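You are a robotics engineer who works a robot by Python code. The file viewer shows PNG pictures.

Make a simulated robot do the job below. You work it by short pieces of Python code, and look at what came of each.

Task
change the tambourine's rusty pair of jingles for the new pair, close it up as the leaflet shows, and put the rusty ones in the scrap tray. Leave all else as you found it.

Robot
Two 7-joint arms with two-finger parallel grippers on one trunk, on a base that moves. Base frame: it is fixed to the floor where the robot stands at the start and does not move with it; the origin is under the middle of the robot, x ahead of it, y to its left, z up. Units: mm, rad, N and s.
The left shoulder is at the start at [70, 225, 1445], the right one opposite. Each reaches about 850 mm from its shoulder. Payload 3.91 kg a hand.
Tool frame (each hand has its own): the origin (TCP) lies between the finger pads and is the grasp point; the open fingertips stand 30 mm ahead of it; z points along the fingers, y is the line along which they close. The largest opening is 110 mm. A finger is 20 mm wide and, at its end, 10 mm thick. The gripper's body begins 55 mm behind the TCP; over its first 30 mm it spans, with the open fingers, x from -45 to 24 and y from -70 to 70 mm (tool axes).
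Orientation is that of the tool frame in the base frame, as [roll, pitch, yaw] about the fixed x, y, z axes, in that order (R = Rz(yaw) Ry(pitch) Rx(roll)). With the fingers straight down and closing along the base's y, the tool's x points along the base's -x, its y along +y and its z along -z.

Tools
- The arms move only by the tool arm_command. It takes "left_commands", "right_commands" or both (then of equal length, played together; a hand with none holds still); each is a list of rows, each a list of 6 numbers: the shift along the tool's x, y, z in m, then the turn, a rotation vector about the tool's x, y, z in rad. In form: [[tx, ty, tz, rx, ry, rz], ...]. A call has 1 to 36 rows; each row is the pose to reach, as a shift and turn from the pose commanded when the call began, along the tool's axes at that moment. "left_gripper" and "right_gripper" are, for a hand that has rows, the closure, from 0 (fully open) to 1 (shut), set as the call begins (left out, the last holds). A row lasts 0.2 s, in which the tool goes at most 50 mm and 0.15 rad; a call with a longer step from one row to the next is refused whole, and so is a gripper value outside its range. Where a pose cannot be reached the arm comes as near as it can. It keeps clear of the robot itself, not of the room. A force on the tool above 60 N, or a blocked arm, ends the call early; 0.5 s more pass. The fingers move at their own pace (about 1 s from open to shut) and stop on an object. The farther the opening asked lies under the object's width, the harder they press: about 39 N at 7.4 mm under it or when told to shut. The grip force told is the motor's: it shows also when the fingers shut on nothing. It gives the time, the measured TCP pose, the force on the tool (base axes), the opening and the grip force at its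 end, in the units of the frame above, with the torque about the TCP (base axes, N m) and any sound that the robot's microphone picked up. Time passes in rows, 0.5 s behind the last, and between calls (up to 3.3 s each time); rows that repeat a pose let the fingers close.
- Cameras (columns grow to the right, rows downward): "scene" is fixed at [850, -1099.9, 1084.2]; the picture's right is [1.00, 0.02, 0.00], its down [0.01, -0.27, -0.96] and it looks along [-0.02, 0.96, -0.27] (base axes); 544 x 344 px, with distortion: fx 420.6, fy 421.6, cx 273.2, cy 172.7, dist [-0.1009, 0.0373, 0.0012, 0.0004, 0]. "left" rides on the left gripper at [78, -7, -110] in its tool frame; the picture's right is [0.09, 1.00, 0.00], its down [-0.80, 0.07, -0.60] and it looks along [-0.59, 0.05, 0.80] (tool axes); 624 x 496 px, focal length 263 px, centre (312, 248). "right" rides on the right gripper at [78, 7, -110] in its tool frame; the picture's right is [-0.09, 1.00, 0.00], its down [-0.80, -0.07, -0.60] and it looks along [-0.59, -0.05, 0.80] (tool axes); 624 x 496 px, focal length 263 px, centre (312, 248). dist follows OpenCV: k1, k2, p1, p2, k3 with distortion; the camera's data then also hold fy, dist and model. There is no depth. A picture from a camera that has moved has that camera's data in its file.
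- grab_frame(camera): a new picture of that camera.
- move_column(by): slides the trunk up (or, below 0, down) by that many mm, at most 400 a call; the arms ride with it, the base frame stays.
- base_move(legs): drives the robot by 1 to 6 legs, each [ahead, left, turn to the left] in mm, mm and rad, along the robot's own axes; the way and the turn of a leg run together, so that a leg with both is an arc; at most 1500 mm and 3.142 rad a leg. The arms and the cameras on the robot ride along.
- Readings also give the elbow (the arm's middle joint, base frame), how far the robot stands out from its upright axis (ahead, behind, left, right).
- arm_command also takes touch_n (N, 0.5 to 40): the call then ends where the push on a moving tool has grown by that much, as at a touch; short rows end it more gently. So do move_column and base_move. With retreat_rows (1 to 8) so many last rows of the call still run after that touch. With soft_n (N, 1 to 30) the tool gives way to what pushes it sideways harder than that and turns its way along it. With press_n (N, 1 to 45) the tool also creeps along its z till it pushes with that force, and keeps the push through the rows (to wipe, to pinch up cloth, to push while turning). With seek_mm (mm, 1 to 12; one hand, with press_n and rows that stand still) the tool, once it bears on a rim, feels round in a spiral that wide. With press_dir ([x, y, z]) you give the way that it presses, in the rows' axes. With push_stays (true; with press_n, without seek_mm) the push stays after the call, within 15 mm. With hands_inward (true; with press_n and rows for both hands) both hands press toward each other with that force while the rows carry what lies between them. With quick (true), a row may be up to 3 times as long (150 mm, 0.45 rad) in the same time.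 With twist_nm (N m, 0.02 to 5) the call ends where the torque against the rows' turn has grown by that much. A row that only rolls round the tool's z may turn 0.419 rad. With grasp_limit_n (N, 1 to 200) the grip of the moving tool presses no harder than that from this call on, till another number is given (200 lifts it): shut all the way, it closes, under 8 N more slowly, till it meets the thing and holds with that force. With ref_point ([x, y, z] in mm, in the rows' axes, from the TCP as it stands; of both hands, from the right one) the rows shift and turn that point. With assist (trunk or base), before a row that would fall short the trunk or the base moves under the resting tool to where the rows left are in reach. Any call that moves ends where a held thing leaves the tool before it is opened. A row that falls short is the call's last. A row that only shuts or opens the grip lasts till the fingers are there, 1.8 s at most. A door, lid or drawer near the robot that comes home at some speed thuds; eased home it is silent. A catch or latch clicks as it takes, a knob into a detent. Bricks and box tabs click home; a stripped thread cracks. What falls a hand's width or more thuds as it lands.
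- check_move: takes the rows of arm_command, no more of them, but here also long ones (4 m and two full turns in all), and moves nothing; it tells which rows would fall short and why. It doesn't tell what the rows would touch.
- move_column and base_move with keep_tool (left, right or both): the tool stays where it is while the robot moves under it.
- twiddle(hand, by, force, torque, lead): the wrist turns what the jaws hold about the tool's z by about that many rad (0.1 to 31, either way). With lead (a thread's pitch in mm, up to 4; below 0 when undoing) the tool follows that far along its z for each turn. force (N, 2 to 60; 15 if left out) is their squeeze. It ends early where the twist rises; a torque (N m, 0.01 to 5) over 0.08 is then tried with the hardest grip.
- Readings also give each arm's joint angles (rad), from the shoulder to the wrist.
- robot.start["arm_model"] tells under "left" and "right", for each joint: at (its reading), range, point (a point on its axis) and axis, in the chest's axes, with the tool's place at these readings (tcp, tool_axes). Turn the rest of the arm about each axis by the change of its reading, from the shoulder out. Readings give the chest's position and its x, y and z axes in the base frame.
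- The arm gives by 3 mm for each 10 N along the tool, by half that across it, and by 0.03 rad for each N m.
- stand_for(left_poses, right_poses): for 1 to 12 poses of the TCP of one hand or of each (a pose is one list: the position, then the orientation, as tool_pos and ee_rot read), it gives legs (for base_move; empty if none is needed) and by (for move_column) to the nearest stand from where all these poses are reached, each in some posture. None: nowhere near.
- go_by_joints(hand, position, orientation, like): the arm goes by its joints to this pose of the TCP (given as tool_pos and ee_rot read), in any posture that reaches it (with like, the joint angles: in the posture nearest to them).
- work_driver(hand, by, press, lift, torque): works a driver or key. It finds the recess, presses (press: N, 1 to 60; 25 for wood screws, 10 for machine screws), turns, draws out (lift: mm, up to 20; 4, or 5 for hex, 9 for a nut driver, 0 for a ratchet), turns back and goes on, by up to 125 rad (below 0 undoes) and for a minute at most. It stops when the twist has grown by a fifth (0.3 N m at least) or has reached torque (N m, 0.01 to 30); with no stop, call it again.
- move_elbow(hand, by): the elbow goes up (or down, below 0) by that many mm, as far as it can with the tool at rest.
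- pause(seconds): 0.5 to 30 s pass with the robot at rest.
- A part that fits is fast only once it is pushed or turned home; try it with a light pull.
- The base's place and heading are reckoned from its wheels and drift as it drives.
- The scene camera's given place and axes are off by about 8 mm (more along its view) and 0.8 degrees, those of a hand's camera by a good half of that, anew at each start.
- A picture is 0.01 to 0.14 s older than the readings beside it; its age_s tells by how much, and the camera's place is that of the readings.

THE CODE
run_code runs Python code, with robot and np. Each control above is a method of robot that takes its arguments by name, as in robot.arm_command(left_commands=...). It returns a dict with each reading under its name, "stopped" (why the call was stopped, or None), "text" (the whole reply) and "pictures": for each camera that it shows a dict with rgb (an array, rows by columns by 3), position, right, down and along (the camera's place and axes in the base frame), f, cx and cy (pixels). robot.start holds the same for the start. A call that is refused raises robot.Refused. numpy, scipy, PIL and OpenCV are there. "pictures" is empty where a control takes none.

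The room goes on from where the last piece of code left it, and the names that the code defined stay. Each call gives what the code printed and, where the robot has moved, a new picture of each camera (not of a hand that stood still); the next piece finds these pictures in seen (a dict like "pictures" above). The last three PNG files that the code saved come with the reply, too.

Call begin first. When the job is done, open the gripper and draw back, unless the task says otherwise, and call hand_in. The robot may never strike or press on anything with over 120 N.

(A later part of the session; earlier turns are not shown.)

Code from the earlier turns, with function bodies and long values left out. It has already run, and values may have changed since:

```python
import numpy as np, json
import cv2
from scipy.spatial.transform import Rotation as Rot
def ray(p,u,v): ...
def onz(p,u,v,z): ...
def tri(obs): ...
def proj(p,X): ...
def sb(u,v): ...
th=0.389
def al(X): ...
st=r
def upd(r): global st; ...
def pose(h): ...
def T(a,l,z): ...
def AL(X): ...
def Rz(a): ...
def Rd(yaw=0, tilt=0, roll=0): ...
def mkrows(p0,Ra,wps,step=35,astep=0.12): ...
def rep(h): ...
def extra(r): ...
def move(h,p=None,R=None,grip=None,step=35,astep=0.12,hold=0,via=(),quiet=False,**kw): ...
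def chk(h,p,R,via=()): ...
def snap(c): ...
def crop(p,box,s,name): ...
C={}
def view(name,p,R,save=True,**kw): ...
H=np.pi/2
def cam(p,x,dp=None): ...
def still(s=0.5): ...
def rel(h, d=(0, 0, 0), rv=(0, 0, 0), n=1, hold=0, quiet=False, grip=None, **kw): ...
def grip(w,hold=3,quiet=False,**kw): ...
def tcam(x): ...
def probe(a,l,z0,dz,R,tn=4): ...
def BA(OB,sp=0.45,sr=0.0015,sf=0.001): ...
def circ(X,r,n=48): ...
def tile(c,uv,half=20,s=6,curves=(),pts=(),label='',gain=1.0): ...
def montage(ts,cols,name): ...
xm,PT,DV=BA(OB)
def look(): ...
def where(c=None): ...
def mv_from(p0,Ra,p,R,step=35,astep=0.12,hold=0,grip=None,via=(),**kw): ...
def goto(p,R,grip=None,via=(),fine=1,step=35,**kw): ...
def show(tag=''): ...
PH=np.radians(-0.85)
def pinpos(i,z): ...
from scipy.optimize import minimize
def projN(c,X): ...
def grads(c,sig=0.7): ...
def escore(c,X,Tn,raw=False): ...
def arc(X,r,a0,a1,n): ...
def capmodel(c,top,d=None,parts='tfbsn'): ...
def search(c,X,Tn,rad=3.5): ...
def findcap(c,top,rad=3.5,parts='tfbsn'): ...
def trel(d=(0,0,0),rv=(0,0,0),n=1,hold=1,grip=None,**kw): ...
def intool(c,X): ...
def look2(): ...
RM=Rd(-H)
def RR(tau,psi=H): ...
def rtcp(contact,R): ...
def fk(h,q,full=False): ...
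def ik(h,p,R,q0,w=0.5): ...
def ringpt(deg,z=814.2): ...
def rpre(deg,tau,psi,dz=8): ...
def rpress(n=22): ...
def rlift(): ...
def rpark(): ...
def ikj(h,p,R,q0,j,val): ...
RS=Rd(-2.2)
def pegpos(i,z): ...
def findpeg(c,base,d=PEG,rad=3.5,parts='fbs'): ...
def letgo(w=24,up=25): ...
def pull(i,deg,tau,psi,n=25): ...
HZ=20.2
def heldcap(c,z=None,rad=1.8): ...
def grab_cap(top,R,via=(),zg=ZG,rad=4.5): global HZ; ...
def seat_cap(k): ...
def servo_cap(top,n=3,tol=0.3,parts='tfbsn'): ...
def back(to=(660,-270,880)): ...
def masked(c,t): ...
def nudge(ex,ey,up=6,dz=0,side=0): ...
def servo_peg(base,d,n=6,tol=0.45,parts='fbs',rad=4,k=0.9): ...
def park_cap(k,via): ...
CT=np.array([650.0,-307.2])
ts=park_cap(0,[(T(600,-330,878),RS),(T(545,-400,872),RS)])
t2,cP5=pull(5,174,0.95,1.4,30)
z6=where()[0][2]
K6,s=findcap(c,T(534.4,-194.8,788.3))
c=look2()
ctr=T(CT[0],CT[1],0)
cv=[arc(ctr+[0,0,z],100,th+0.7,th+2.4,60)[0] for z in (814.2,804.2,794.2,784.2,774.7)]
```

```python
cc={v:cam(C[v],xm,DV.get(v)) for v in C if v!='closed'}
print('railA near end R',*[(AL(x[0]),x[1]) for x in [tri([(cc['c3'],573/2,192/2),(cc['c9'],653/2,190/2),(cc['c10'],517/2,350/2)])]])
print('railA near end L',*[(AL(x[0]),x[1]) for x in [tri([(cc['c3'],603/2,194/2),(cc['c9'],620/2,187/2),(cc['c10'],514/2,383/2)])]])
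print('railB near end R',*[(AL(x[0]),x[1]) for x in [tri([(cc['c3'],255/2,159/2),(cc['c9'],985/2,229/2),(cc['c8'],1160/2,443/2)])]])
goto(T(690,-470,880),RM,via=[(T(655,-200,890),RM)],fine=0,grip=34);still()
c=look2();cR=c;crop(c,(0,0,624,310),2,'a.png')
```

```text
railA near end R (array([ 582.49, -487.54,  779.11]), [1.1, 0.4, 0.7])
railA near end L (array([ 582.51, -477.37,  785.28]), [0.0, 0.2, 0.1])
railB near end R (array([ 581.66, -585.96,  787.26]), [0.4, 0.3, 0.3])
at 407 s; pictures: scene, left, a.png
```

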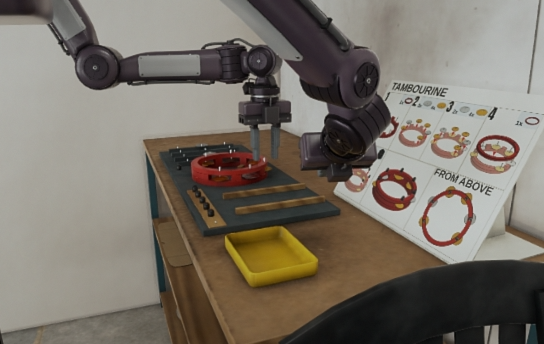

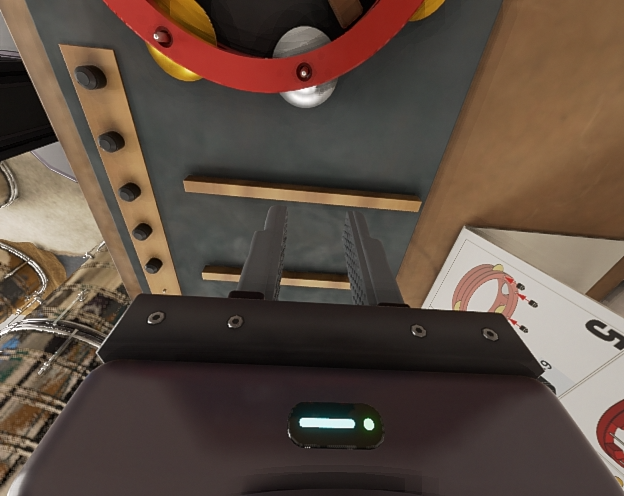

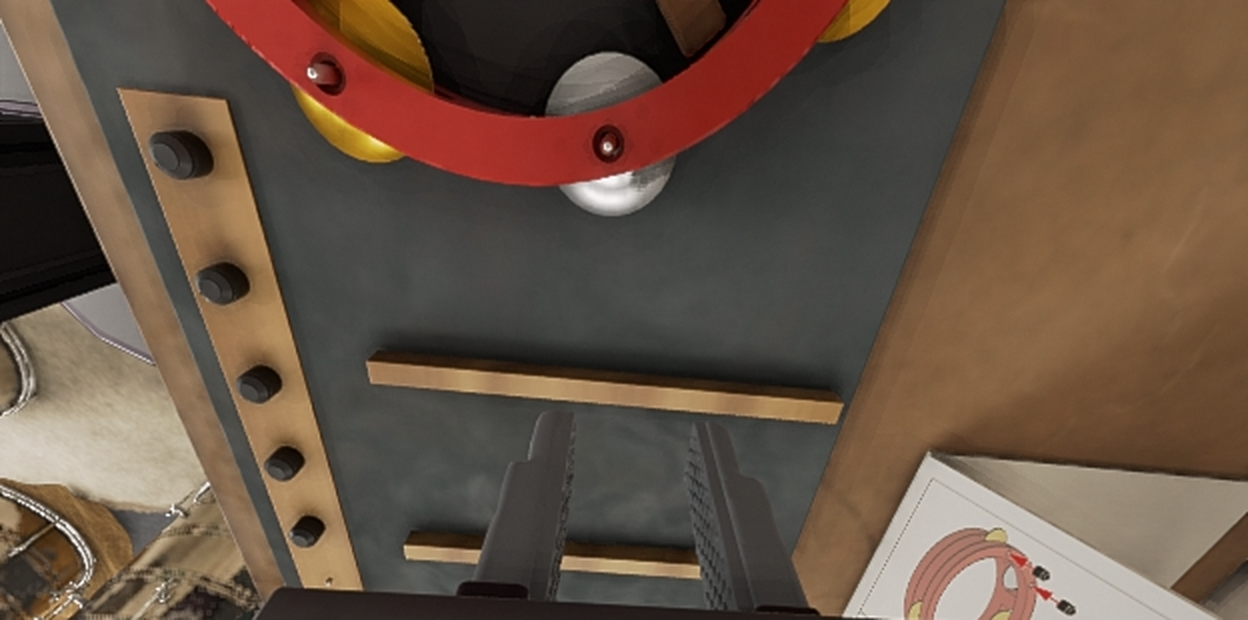

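```python
def grip_mask(c,w=None,pad=3):
    w=st['left_width'] if w is None else w
    tc=tcam(xm);m=np.zeros((496,624),np.uint8)
    for sg in (1,-1):
        for pts in ([(x,sg*(w/2+y),z) for x in(-10.5,10.5) for y in(-0.5,11.5) for z in(30,5)],[(x,sg*(w/2+y),z) for x in(-11,11) for y in(-0.5,16) for z in(8,-50)]):
            cv2.fillConvexPoly(m,cv2.convexHull(np.round(projN(tc,np.array(pts,float))).astype(np.int32)),1)
    cv2.fillConvexPoly(m,np.array([[0,282],[624,305],[624,496],[0,496]],np.int32),1)
    m[:2]=1;m[:,:2]=1;m[:,-2:]=1
    return cv2.dilate(m,np.ones((2*pad+1,2*pad+1),np.uint8))
def withmask(c,m):
    c2=dict(c);c2['G']=[(gx*(1-m),gy*(1-m)) for gx,gy in grads(c)];c2['m']=m;return c2
RG=dict(ri=84.0,ro=100.0,rh=4.0)
def ringmodel(x,d=None):
    # x: a,l,phase,z,tilt about a,tilt about l
    d=d or RG;O=np.zeros(3)
    L=[arc(O,d['ri'],0,2*np.pi,150),arc(O,d['ro'],0,2*np.pi,150)]
    for i in range(6):
        a=np.radians(-120+48*i);L.append(arc(92*np.array([np.cos(a),np.sin(a),0]),d['rh'],0,2*np.pi,24))
    Rr=Rz(th)@Rot.from_rotvec([x[4],x[5],0]).as_matrix()@Rz(x[2])
    return np.vstack([l[0] for l in L])@Rr.T+T(x[0],x[1],x[3]),np.vstack([l[1] for l in L])@Rr.T
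def fitring(c,x0,free=(0,1,2),rad=3):
    cm=withmask(c,grip_mask(c));x0=np.array(x0,float);sc=np.array([1,1,.01,1,.01,.01]);free=list(free)
    X,Tn=ringmodel(x0);d,s=search(cm,X,Tn,rad);x0[:2]+=AL(d)[:2]
    best=max(np.arange(-0.04,0.041,0.004),key=lambda p:escore(cm,*ringmodel(x0+[0,0,p,0,0,0])));x0[2]+=best
    def mk(v): x=x0.copy();x[free]+=v*sc[free];return x
    for it in range(2):
        s=minimize(lambda v:-escore(cm,*ringmodel(mk(v))),np.zeros(len(free)),method='Nelder-Mead',options=dict(initial_simplex=np.vstack([np.zeros(len(free)),0.5*np.eye(len(free))]),xatol=0.01,fatol=1e-6,maxiter=1500));x0=mk(s.x)
    return x0,-s.fun
goto(T(558,-306,862),RM,via=[(T(600,-380,885),RM)],fine=0,grip=34);still();show()
c=look2();x,s=fitring(c,[650,-307,PH,814.2,0,0]);print(np.round(x,4).tolist(),s)
cm=withmask(c,grip_mask(c))
s=minimize(lambda v:-escore(cm,*ringmodel(x,dict(ri=v[0],ro=v[1],rh=v[2]))),[84,100,4.],method='Nelder-Mead');print(s.x)
tile(c,(430,150),half=150,s=4,curves=[ringmodel(x)[0]],gain=1.3).save('a.png')
```

```text
t 409.4 AL [ 556.49 -306.63  862.52] z [-0.002, 0.0, -1.0] yaw -1.571 F [-0.21 -0.24 -1.  ] M [-0.   -0.01  0.01] w 33.9 gf 0.0
[649.4574, -307.5147, -0.0219, 814.2, 0.0, 0.0] 0.22624750325845974
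[ 84.08 100.17   4.27]
at 409 s; pictures: scene, left, a.png
```

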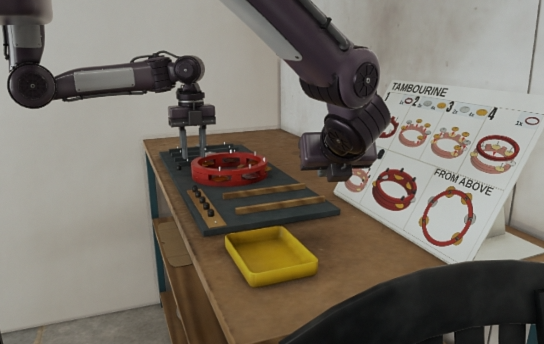

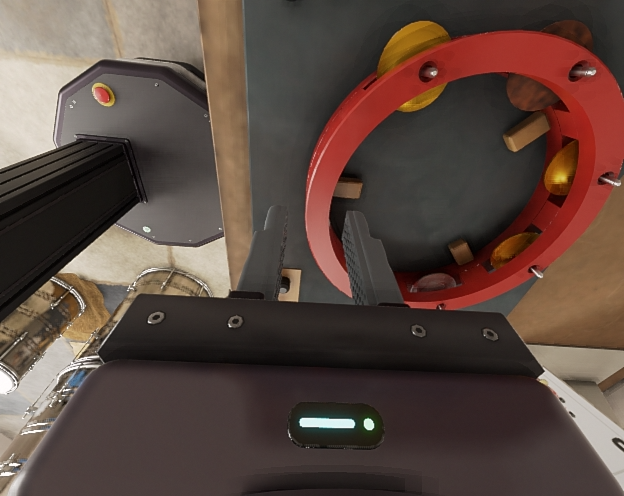

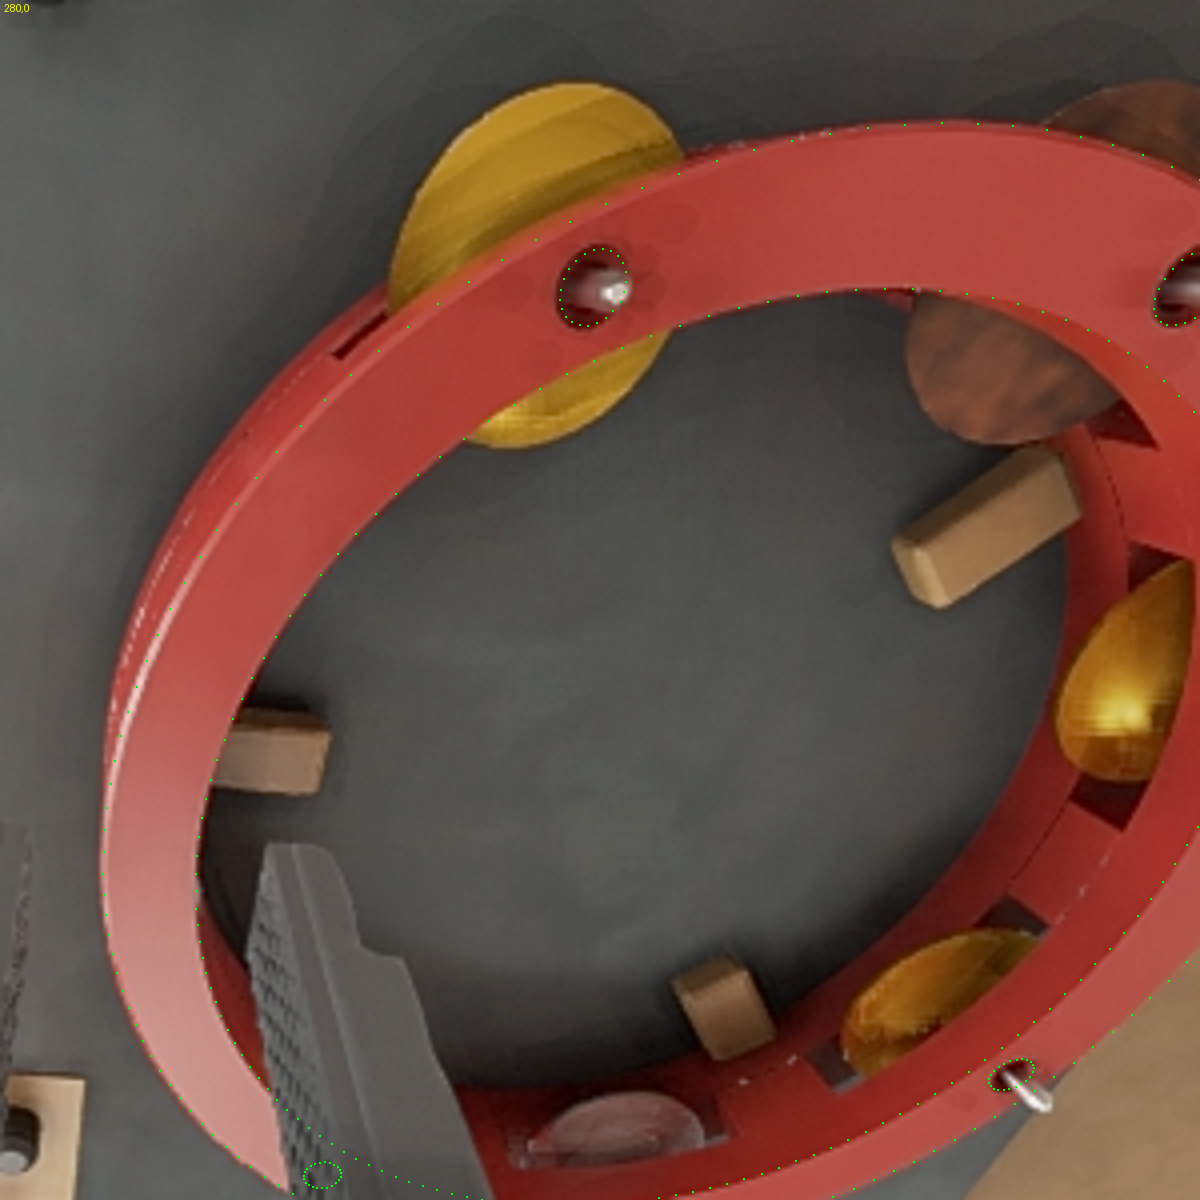

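```python
RG=dict(ri=84.05,ro=100.1,rh=4.25)
def ringgrip_err(c,x):
    # ring centre in the tool frame should be at (0,+91.7)
    e=intool(c,T(x[0],x[1],x[3]));return e[0],e[1]-91.7
ex,ey=ringgrip_err(c,x);print(ex,ey)
trel((ex,ey,c['tcp'][2]-835.5),n=4);still()
for i in range(3):
    c=look2();x,s=fitring(c,x);ex,ey=ringgrip_err(c,x);print(np.round(x,3).tolist(),s,ex,ey,c['tcp'][2])
    if abs(ey)<0.4 and abs(ex)<1: break
    nudge(ex*.9,ey*.9,dz=(c['tcp'][2]-835.5)*0.7)
cG0=c;xG0=x.copy()
trel(hold=7,grip=0,grasp_limit_n=200);show('grip')
cG1=look2()
for dz in (2,3,3):
    trel((0,0,-dz),n=3,hold=2);show()
c=look2();x,s=fitring(c,x+[0,0,0,7,0,0],free=(0,1,2,3,4,5));print(np.round(x,3).tolist(),s)
crop(c,(270,0,624,310),3.4,'a.png')
```

```text
-0.396896750680092 2.379964366956301
[649.285, -307.39, -0.015, 814.2, 0.0, 0.0] 0.14660370748481474 0.048896240156915585 -0.5501603988852537 833.9421502528824
[649.6, -306.878, -0.019, 814.2, 0.0, 0.0] 0.1548481304663676 -0.11539891721437635 0.6876516658339398 835.73784715076
[649.573, -306.421, -0.018, 814.2, 0.0, 0.0] 0.15620862617098324 0.5133739081284732 -0.8981191382571581 835.4656220230171
grip t 417.6 AL [ 560.11 -307.68  834.96] z [-0.003, 0.002, -1.0] yaw -1.571 F [-0.42  0.28  0.5 ] M [-0.08  0.02 -0.01] w 15.8 gf 39.4
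 t 418.7 AL [ 558.62 -307.59  836.86] z [-0.002, 0.0, -1.0] yaw -1.571 F [-0.02  0.22 -0.8 ] M [-0.02  0.06 -0.03] w 15.8 gf 38.6
 t 419.8 AL [ 558.86 -307.6   839.68] z [-0.003, 0.0, -1.0] yaw -1.571 F [ 0.13  0.05 -0.4 ] M [0.   0.12 0.01] w 15.8 gf 38.7
 t 420.9 AL [ 557.99 -307.01  842.83] z [-0.002, -0.001, -1.0] yaw -1.571 F [ 0.15  0.37 -0.7 ] M [-0.01  0.06  0.  ] w 15.8 gf 38.6
[649.328, -306.893, -0.02, 822.127, -0.004, -0.001] 0.11773508931529862
at 421 s; pictures: scene, left, a.png
```

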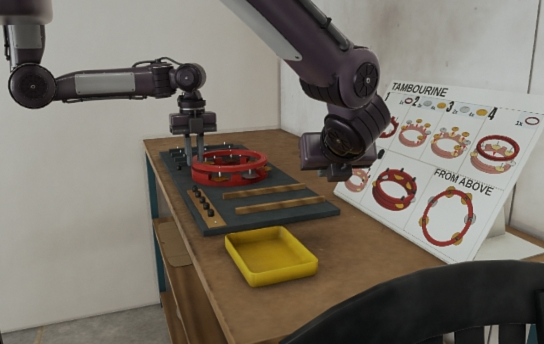

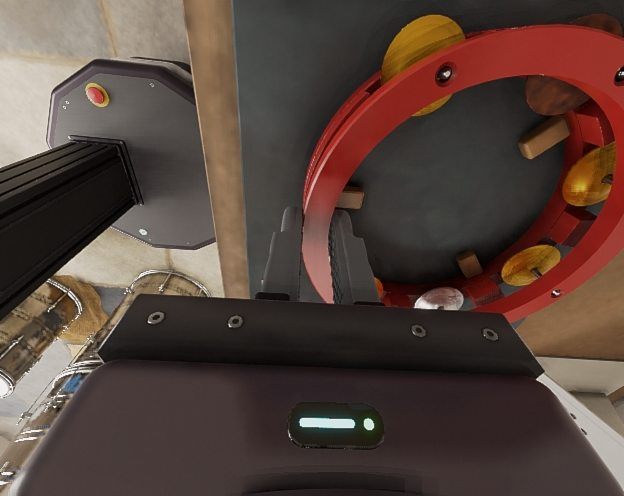

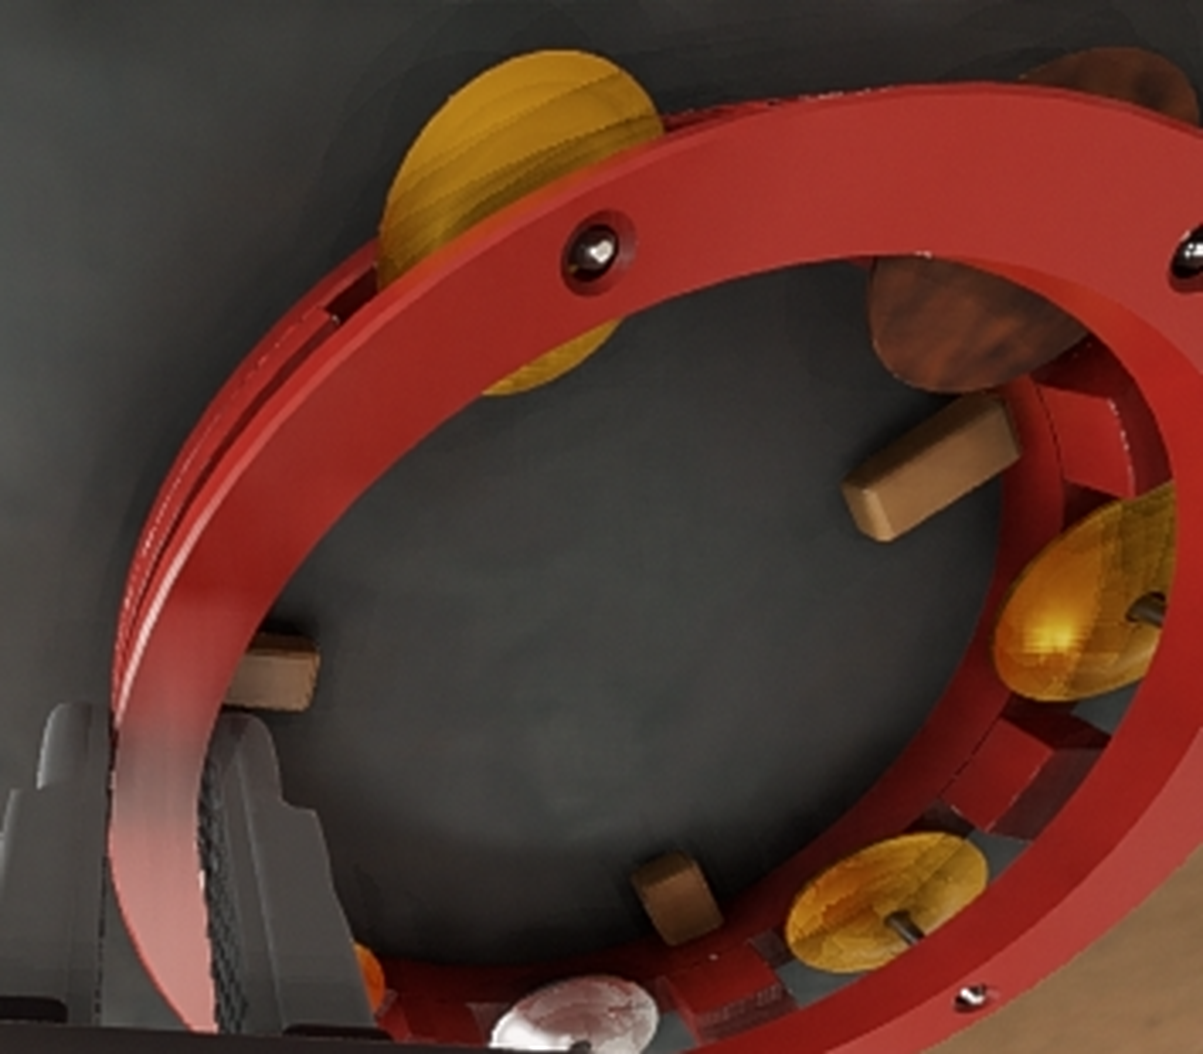

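```python
REF=[]
for dz in (10,8,14):
    trel((0,0,-dz),n=5,hold=1);still();show();REF.append(look2())
c=REF[-1];x,s=fitring(c,x+[0,0,0,32,0,0],free=(0,1,2,3,4,5));print(np.round(x,3).tolist(),s,intool(c,T(x[0],x[1],x[3])))
crop(REF[1],(270,0,624,310),3,'a.png');crop(c,(270,0,624,310),3,'b.png')
```

```text
t 422.7 AL [ 558.45 -307.09  853.45] z [-0.002, 0.0, -1.0] yaw -1.571 F [ 1.3   0.01 -1.1 ] M [-0.    0.1   0.01] w 15.8 gf 38.7
 t 424.8 AL [ 558.74 -307.17  861.56] z [-0.002, -0.001, -1.0] yaw -1.571 F [-0.77 -0.55 -0.9 ] M [-0.04  0.08  0.01] w 15.8 gf 39.0
 t 426.7 AL [ 558.07 -307.03  875.03] z [-0.002, -0.001, -1.0] yaw -1.570 F [ 0.67  0.05 -1.1 ] M [0.01 0.1  0.01] w 15.8 gf 38.6
[649.579, -307.176, -0.017, 854.231, -0.003, -0.0] 0.11440553003474883 [-0.33 91.87 20.63]
at 427 s; pictures: scene, left, a.png, b.png
```

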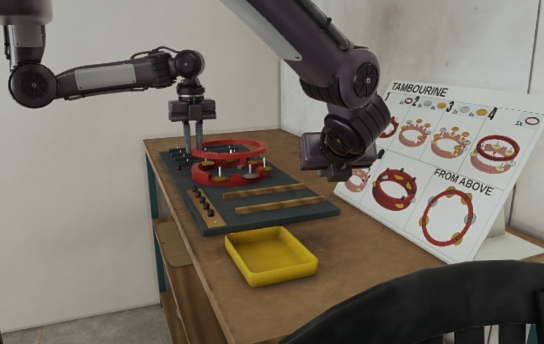

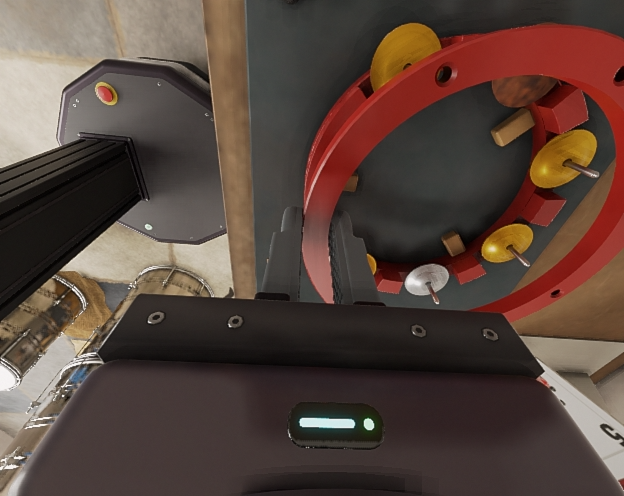

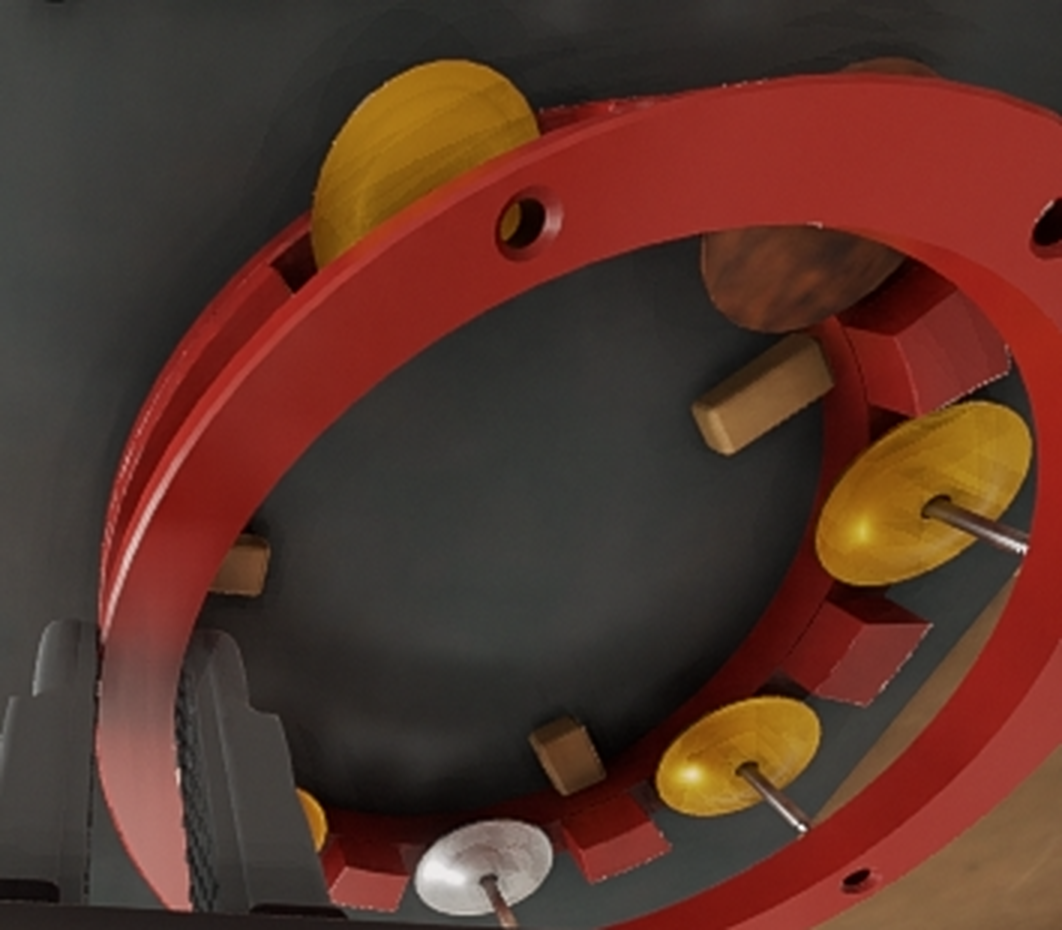

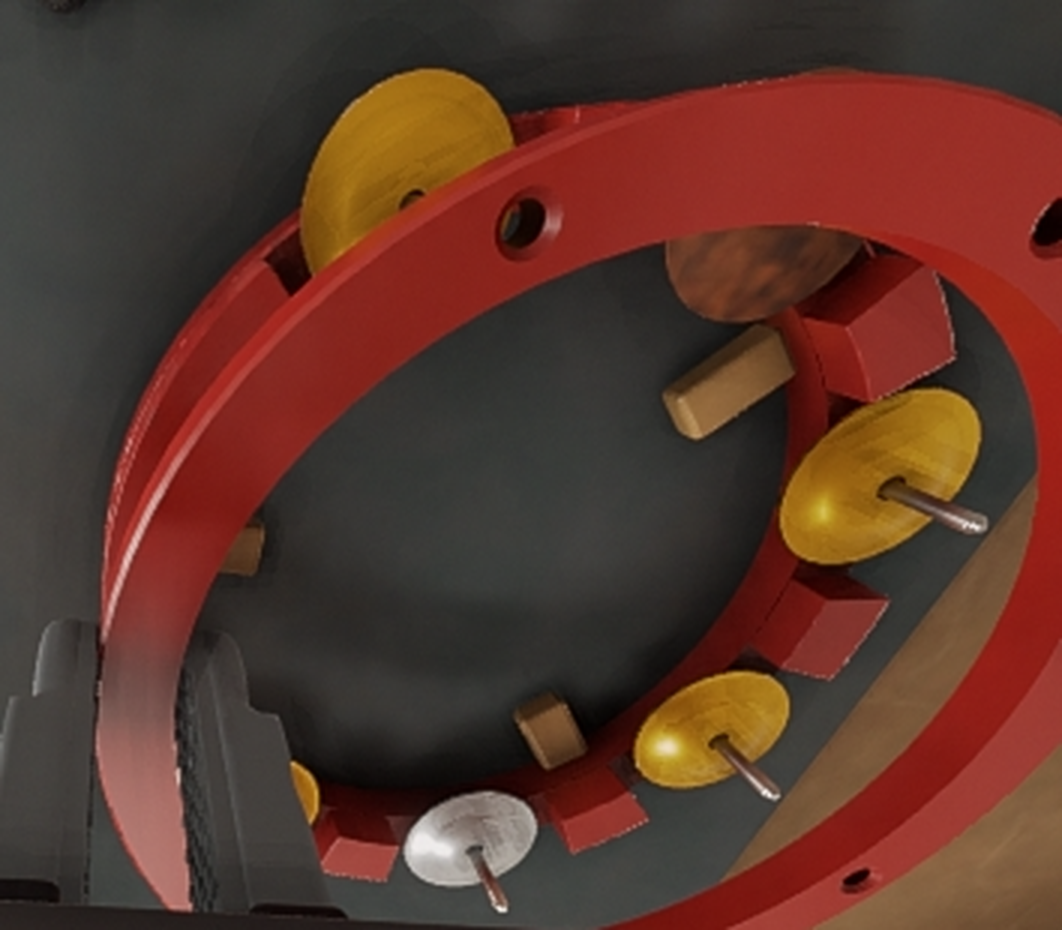

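```python
chk('left',T(590,-533,815),RM,via=[(T(590,-533,872),RM)])
goto(T(590,-533,872),RM,fine=0,step=20)
goto(T(590,-533,827),RM,fine=1,step=15);show()
trel((0,0,14),n=18,hold=0,touch_n=2.5);show('down')
c=look2();xR,s=fitring(c,[682,-533,-0.017,797.8,0,0],free=(0,1,2,3,4,5));print(np.round(xR,3).tolist(),s)
```

```text
every row is in reach
 t 432.3 AL [ 590.5  -532.07  827.52] z [-0.0, 0.001, -1.0] yaw -1.570 F [ 0.05 -0.13 -1.9 ] M [-0.03  0.1  -0.01] w 15.8 gf 39.2
  > stopped in row 14 (left hand): the force on the tool changed by as much as was asked; the commanded pose now lies on the row's line, as far along as the tool got
down t 435.7 AL [ 591.65 -534.04  818.95] z [0.0, 0.001, -1.0] yaw -1.571 F [-0.03  0.45 -0.5 ] M [ 0.06  0.08 -0.03] w 15.8 gf 38.4
[683.268, -534.643, -0.023, 798.086, -0.001, -0.004] 0.12916168152310348
at 436 s; pictures: scene, left
```

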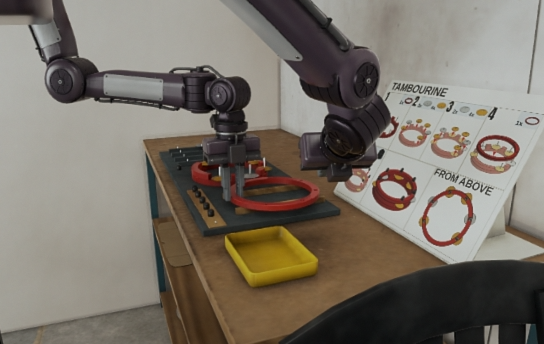

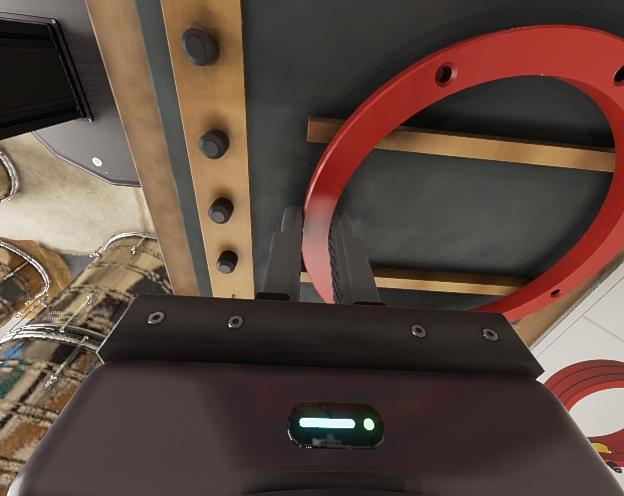

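```python
trel(hold=4,grip=32);trel((0,0,-50),n=4)
goto(T(670,-225,870),RM,via=[(T(600,-420,875),RM)],fine=0,grip=110);still()
cJ1=look2()
RJ=Rd(-0.33)
goto(T(700,-225,865),RJ,fine=0);still();show()
cJ2=look2()
goto(T(672,-290,865),Rd(-H,-0.45),fine=0);still();show()
cJ3=look2()
montage([tile(c,proj(c,pinpos(4,795)),half=65,s=4,gain=1.4) for c in (cJ1,cJ2,cJ3)],3,'a.png')
```

```text
t 444.4 AL [ 700.53 -226.61  865.61] z [-0.002, -0.002, -1.0] yaw -0.336 F [ 0.48 -0.41 -0.2 ] M [ 0.    0.   -0.02] w 110.0 gf 0.0
 t 447.8 AL [ 671.63 -288.39  864.45] z [-0.002, 0.436, -0.9] yaw -1.566 F [ 0.93 -0.38  0.1 ] M [ 0.   -0.02  0.02] w 110.0 gf 0.1
at 448 s; pictures: scene, left, a.png
```

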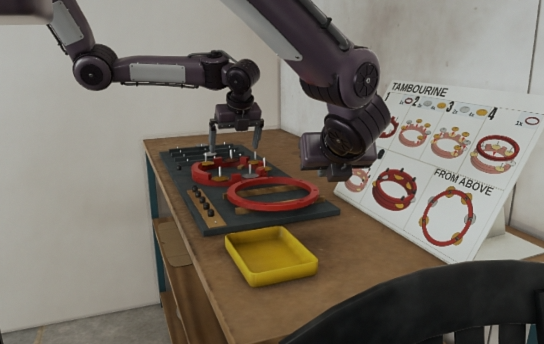

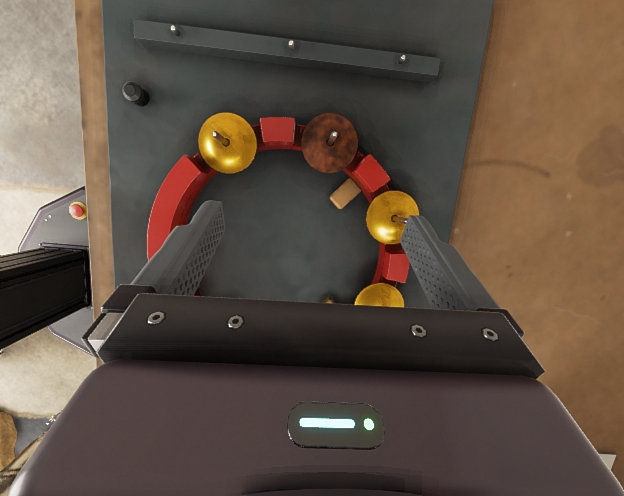

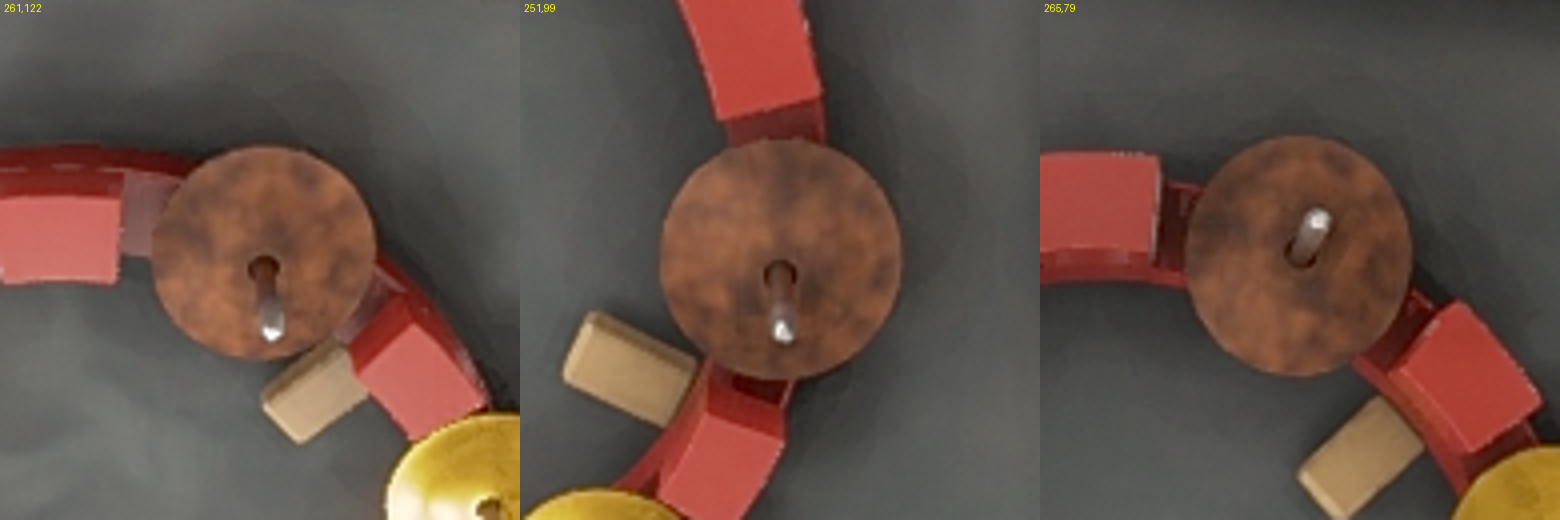

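```python
Rv=Rd(0.35,1.0)
pv=pinpos(4,858)-55*T(np.cos(0.35),np.sin(0.35),0)
via=[(T(680,-260,875),Rd(-0.8,0)),(T(660,-250,875),Rd(0,0.4))]
chk('left',pv,Rv,via=via)
goto(pv,Rv,via=via,fine=0);still();show()
cJ4=look2()
tile(cJ4,proj(cJ4,pinpos(4,800)),half=45,s=12,gain=1.4,pts=[pinpos(4,z) for z in (788.5,793,798,814,824)]).save('a.png')
```

```text
every row is in reach
 t 453.1 AL [ 628.37 -238.52  858.56] z [0.793, 0.283, -0.54] yaw 0.342 F [-0.69  0.17  0.4 ] M [-0.03  0.03 -0.02] w 110.0 gf 0.1
at 453 s; pictures: scene, left, a.png
```

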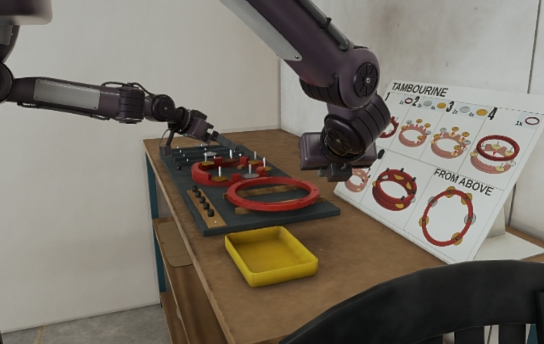

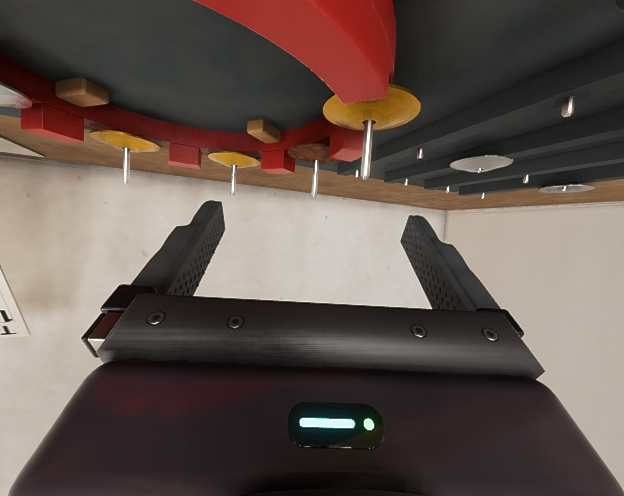

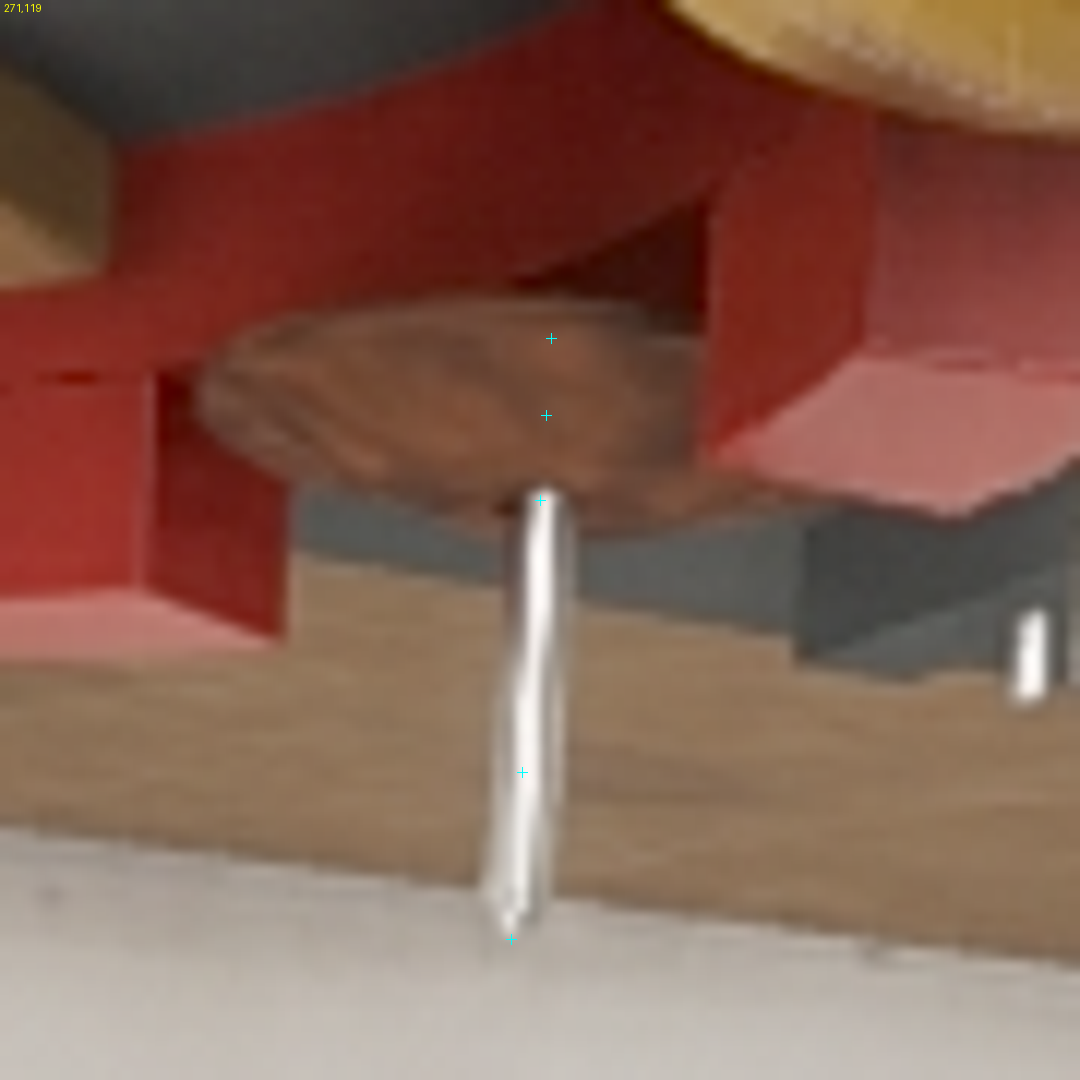

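```python
goto(T(680,-240,875),RJ,via=[(T(660,-250,878),Rd(0,0.4))],fine=0)
via=[(T(560,-760,905),RR(0.4,1.2)),(T(400,-820,880),Rd(4.3)),(T(340,-830,770),Rd(4.3))]
p0,Ra=pose('right');rows=mkrows(p0,Ra,via+[(T(295,-835,640),Rd(4.3))])
t=robot.check_move(right_commands=rows)['text'];print(t)
if t.startswith('every'): move('right',T(295,-835,640),Rd(4.3),via=via)
def discfit(c,X,r,rad=3,mask=True):
    cm=withmask(c,grip_mask(c)) if mask else c
    P_,Tn=arc(np.array(X,float),r,0,2*np.pi,90);d,s=search(cm,P_,Tn,rad);return X+d,s
for c in (cJ1,cJ2,cJ3):
    b=max(((discfit(c,pinpos(4,794),r,mask=False),r) for r in np.arange(19,23.1,0.25)),key=lambda v:v[0][1]);print(AL(b[0][0]),b[0][1],b[1])
for tilt in (0,0.3,0.5,0.7):
    print(tilt);chk('left',T(585,-755,800),Rd(-H,tilt),via=[(T(660,-300,875),RM),(T(600,-500,870),Rd(-H,tilt)),(T(585,-740,850),Rd(-H,tilt))])
```

```text
every row is in reach
right t 460.6 AL [ 295.9  -834.79  639.8 ] zaxis [-0.001, 0.0, -1.0] F [0.6, 0.0, 0.9] M [0.0, 0.0, 0.01] w 0.1 gf 30.4 stop None
  > right joints allow a turn about the tool's z of: [6.283, -0.873]
[ 680.04 -220.16  794.  ] 0.3304056448196859 21.0
[ 681.26 -220.22  794.  ] 0.340278188519949 21.25
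[ 679.48 -219.93  794.  ] 0.31231376832966296 21.0
0
left hand would fall short: row 15, 16, 17, 18, 19, 20, 21 (row 15: the arm would meet the robot's body; short by 12.0 mm and 0.0 rad; no clear posture reaches the last pose from here; it does with the base 0.0 mm ahead and -100.0 to the left and the trunk moved by -300.0; with assist the robot looks for a place from which the rows are in reach)
0.3
left hand would fall short: row 13, 14, 15, 16, 17, 18, 19, 20, 21 (row 13: the arm would meet the robot's body; short by 31.0 mm and 0.052 rad; the last pose is in reach with the trunk moved by -150.0 mm; with assist the robot looks for a place from which the rows are in reach)
0.5
left hand would fall short: row 12, 13, 14, 15, 16, 17, 18, 19, 20, 21 (row 12: the arm would meet the robot's body; short by 32.0 mm and 0.07 rad; the last pose is in reach with the trunk moved by -50.0 mm; with assist the robot looks for a place from which the rows are in reach)
0.7
left hand would fall short: row 11, 12, 13, 14, 15, 16, 17, 18, 19, 20, 21 (row 11: the arm would meet the robot's body; short by 10.0 mm and 0.035 rad; another posture of the arm reaches the last pose; with assist the robot looks for a place from which the rows are in reach)
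at 461 s; pictures: scene, right, left
```

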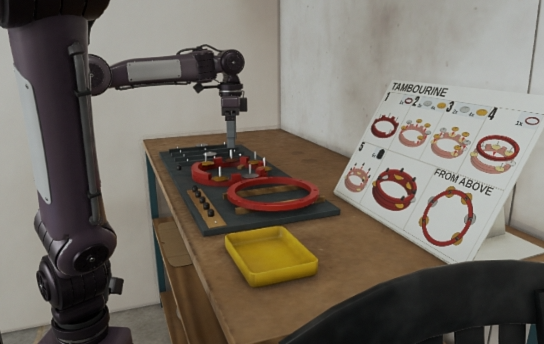

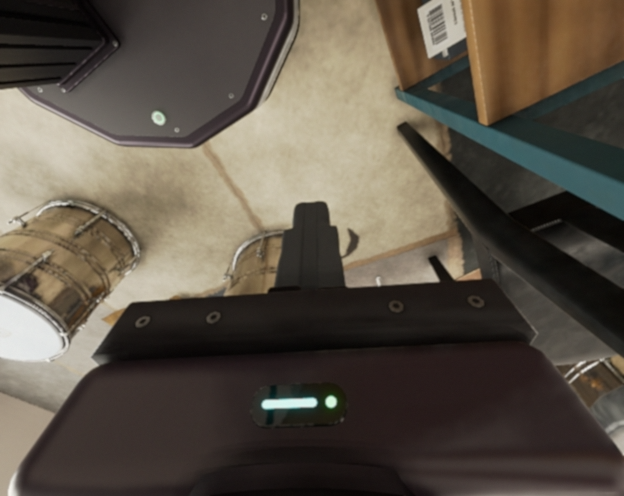

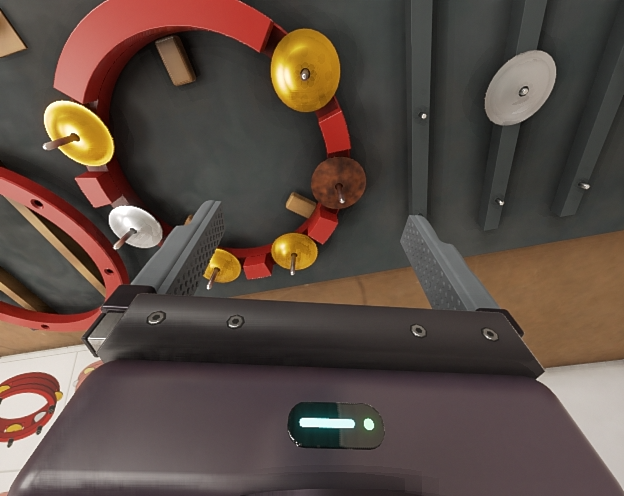

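```python
def servo_disc(X,n=3,tol=0.4,up=5,rad=3):
    for i in range(n):
        c=look2();t,s=discfit(c,X,21.0,rad);e=intool(c,t)
        print('  disc in tool',e,'score %.3f'%s,'at',AL(t))
        if np.linalg.norm(e[:2])<tol or i==n-1: break
        nudge(0.9*e[0],0.9*e[1],up=up)
    return c,t
J4=T(680.2,-220.1,794)
chk('left',T(568,-93,812),RJ,via=[(T(680,-220,870),RJ),(T(568,-93,870),RJ)])
goto(J4+[0,0,66],RJ,grip=54,fine=0);still()
c,t=servo_disc(J4,2,0.6)
trel((0,0,c['tcp'][2]-819),n=8,touch_n=4,hold=0);still();show()
c,t=servo_disc(J4,3)
tile(c,(316,205),half=70,s=6,gain=1.4,curves=[circ(t,21,90)]).save('a.png')
```

```text
every row is in reach
  disc in tool [-0.82  0.37 65.92] score 0.340 at [ 681.14 -219.78  794.  ]
  disc in tool [ 0.42 -0.21 65.16] score 0.341 at [ 680.01 -219.64  794.  ]
 t 466.5 AL [ 681.05 -220.68  818.75] z [0.0, -0.0, -1.0] yaw -0.326 F [-0.44  0.51  0.  ] M [-0.01  0.03  0.03] w 54.1 gf 0.1
  disc in tool [ 0.8   0.34 24.75] score 0.302 at [ 679.44 -219.84  794.  ]
  disc in tool [ 0.05 -0.56 25.61] score 0.296 at [ 679.8  -219.23  794.  ]
  disc in tool [ 0.3   0.49 25.69] score 0.304 at [ 680.2  -220.37  794.  ]
at 470 s; pictures: scene, left, a.png
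```

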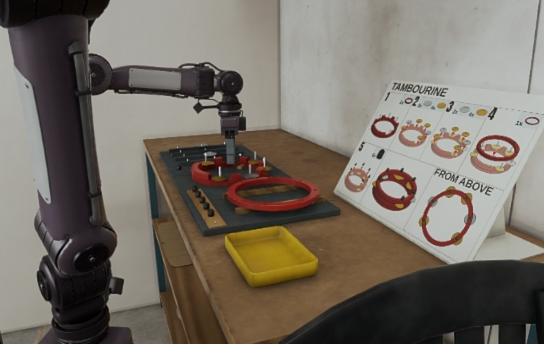

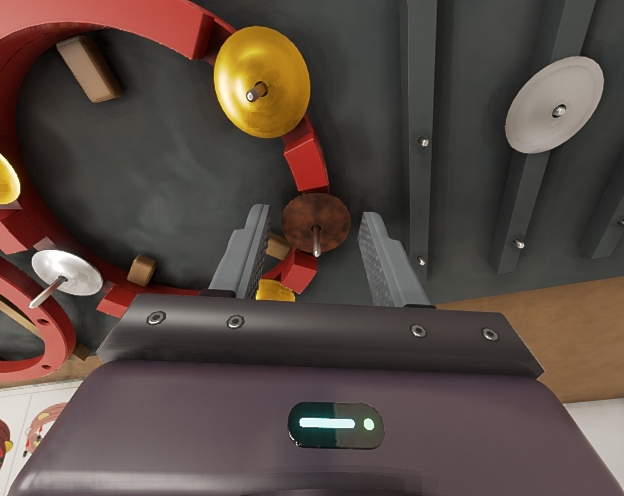

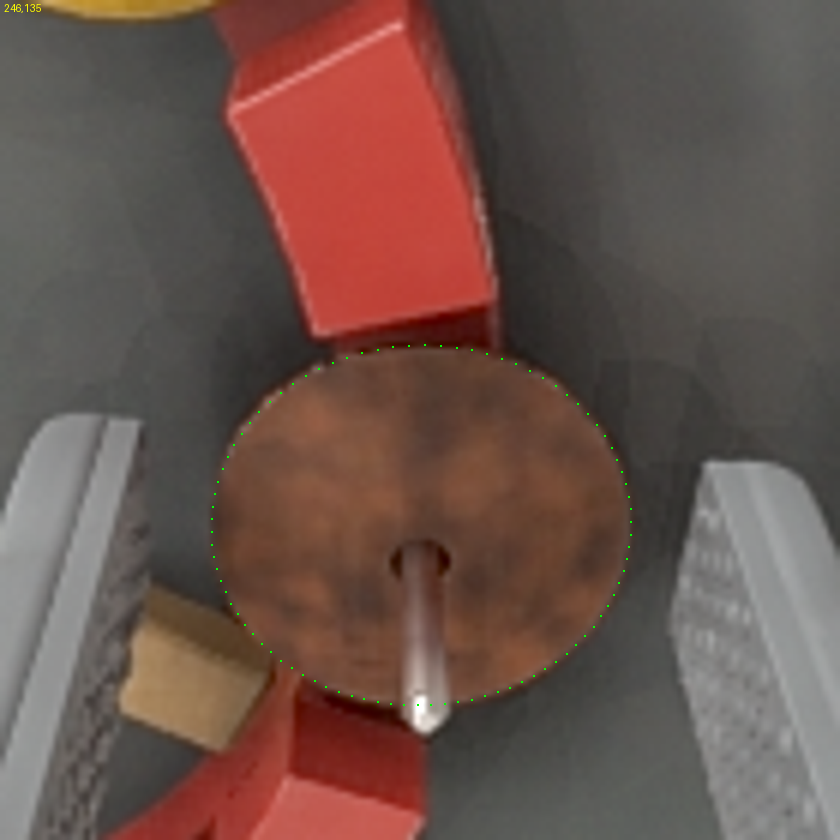

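```python
trel(hold=8,grip=30,grasp_limit_n=12);show('grip')
c1=look2()
trel((0,0,-8),n=5,hold=1);show()
c2=look2()
montage([tile(c,(316,215),half=55,s=5,gain=1.4) for c in (c1,c2)],2,'a.png')
```

```text
grip t 472.7 AL [ 680.52 -220.68  820.05] z [-0.002, 0.002, -1.0] yaw -0.326 F [ 0.11 -0.26  1.7 ] M [0.   0.   0.03] w 41.2 gf 11.1
 t 474.1 AL [ 679.4  -220.06  828.14] z [-0.002, 0.002, -1.0] yaw -0.327 F [ 1.13 -0.14 -0.3 ] M [-0.01  0.02  0.  ] w 41.2 gf 11.2
at 474 s; pictures: scene, left, a.png
```

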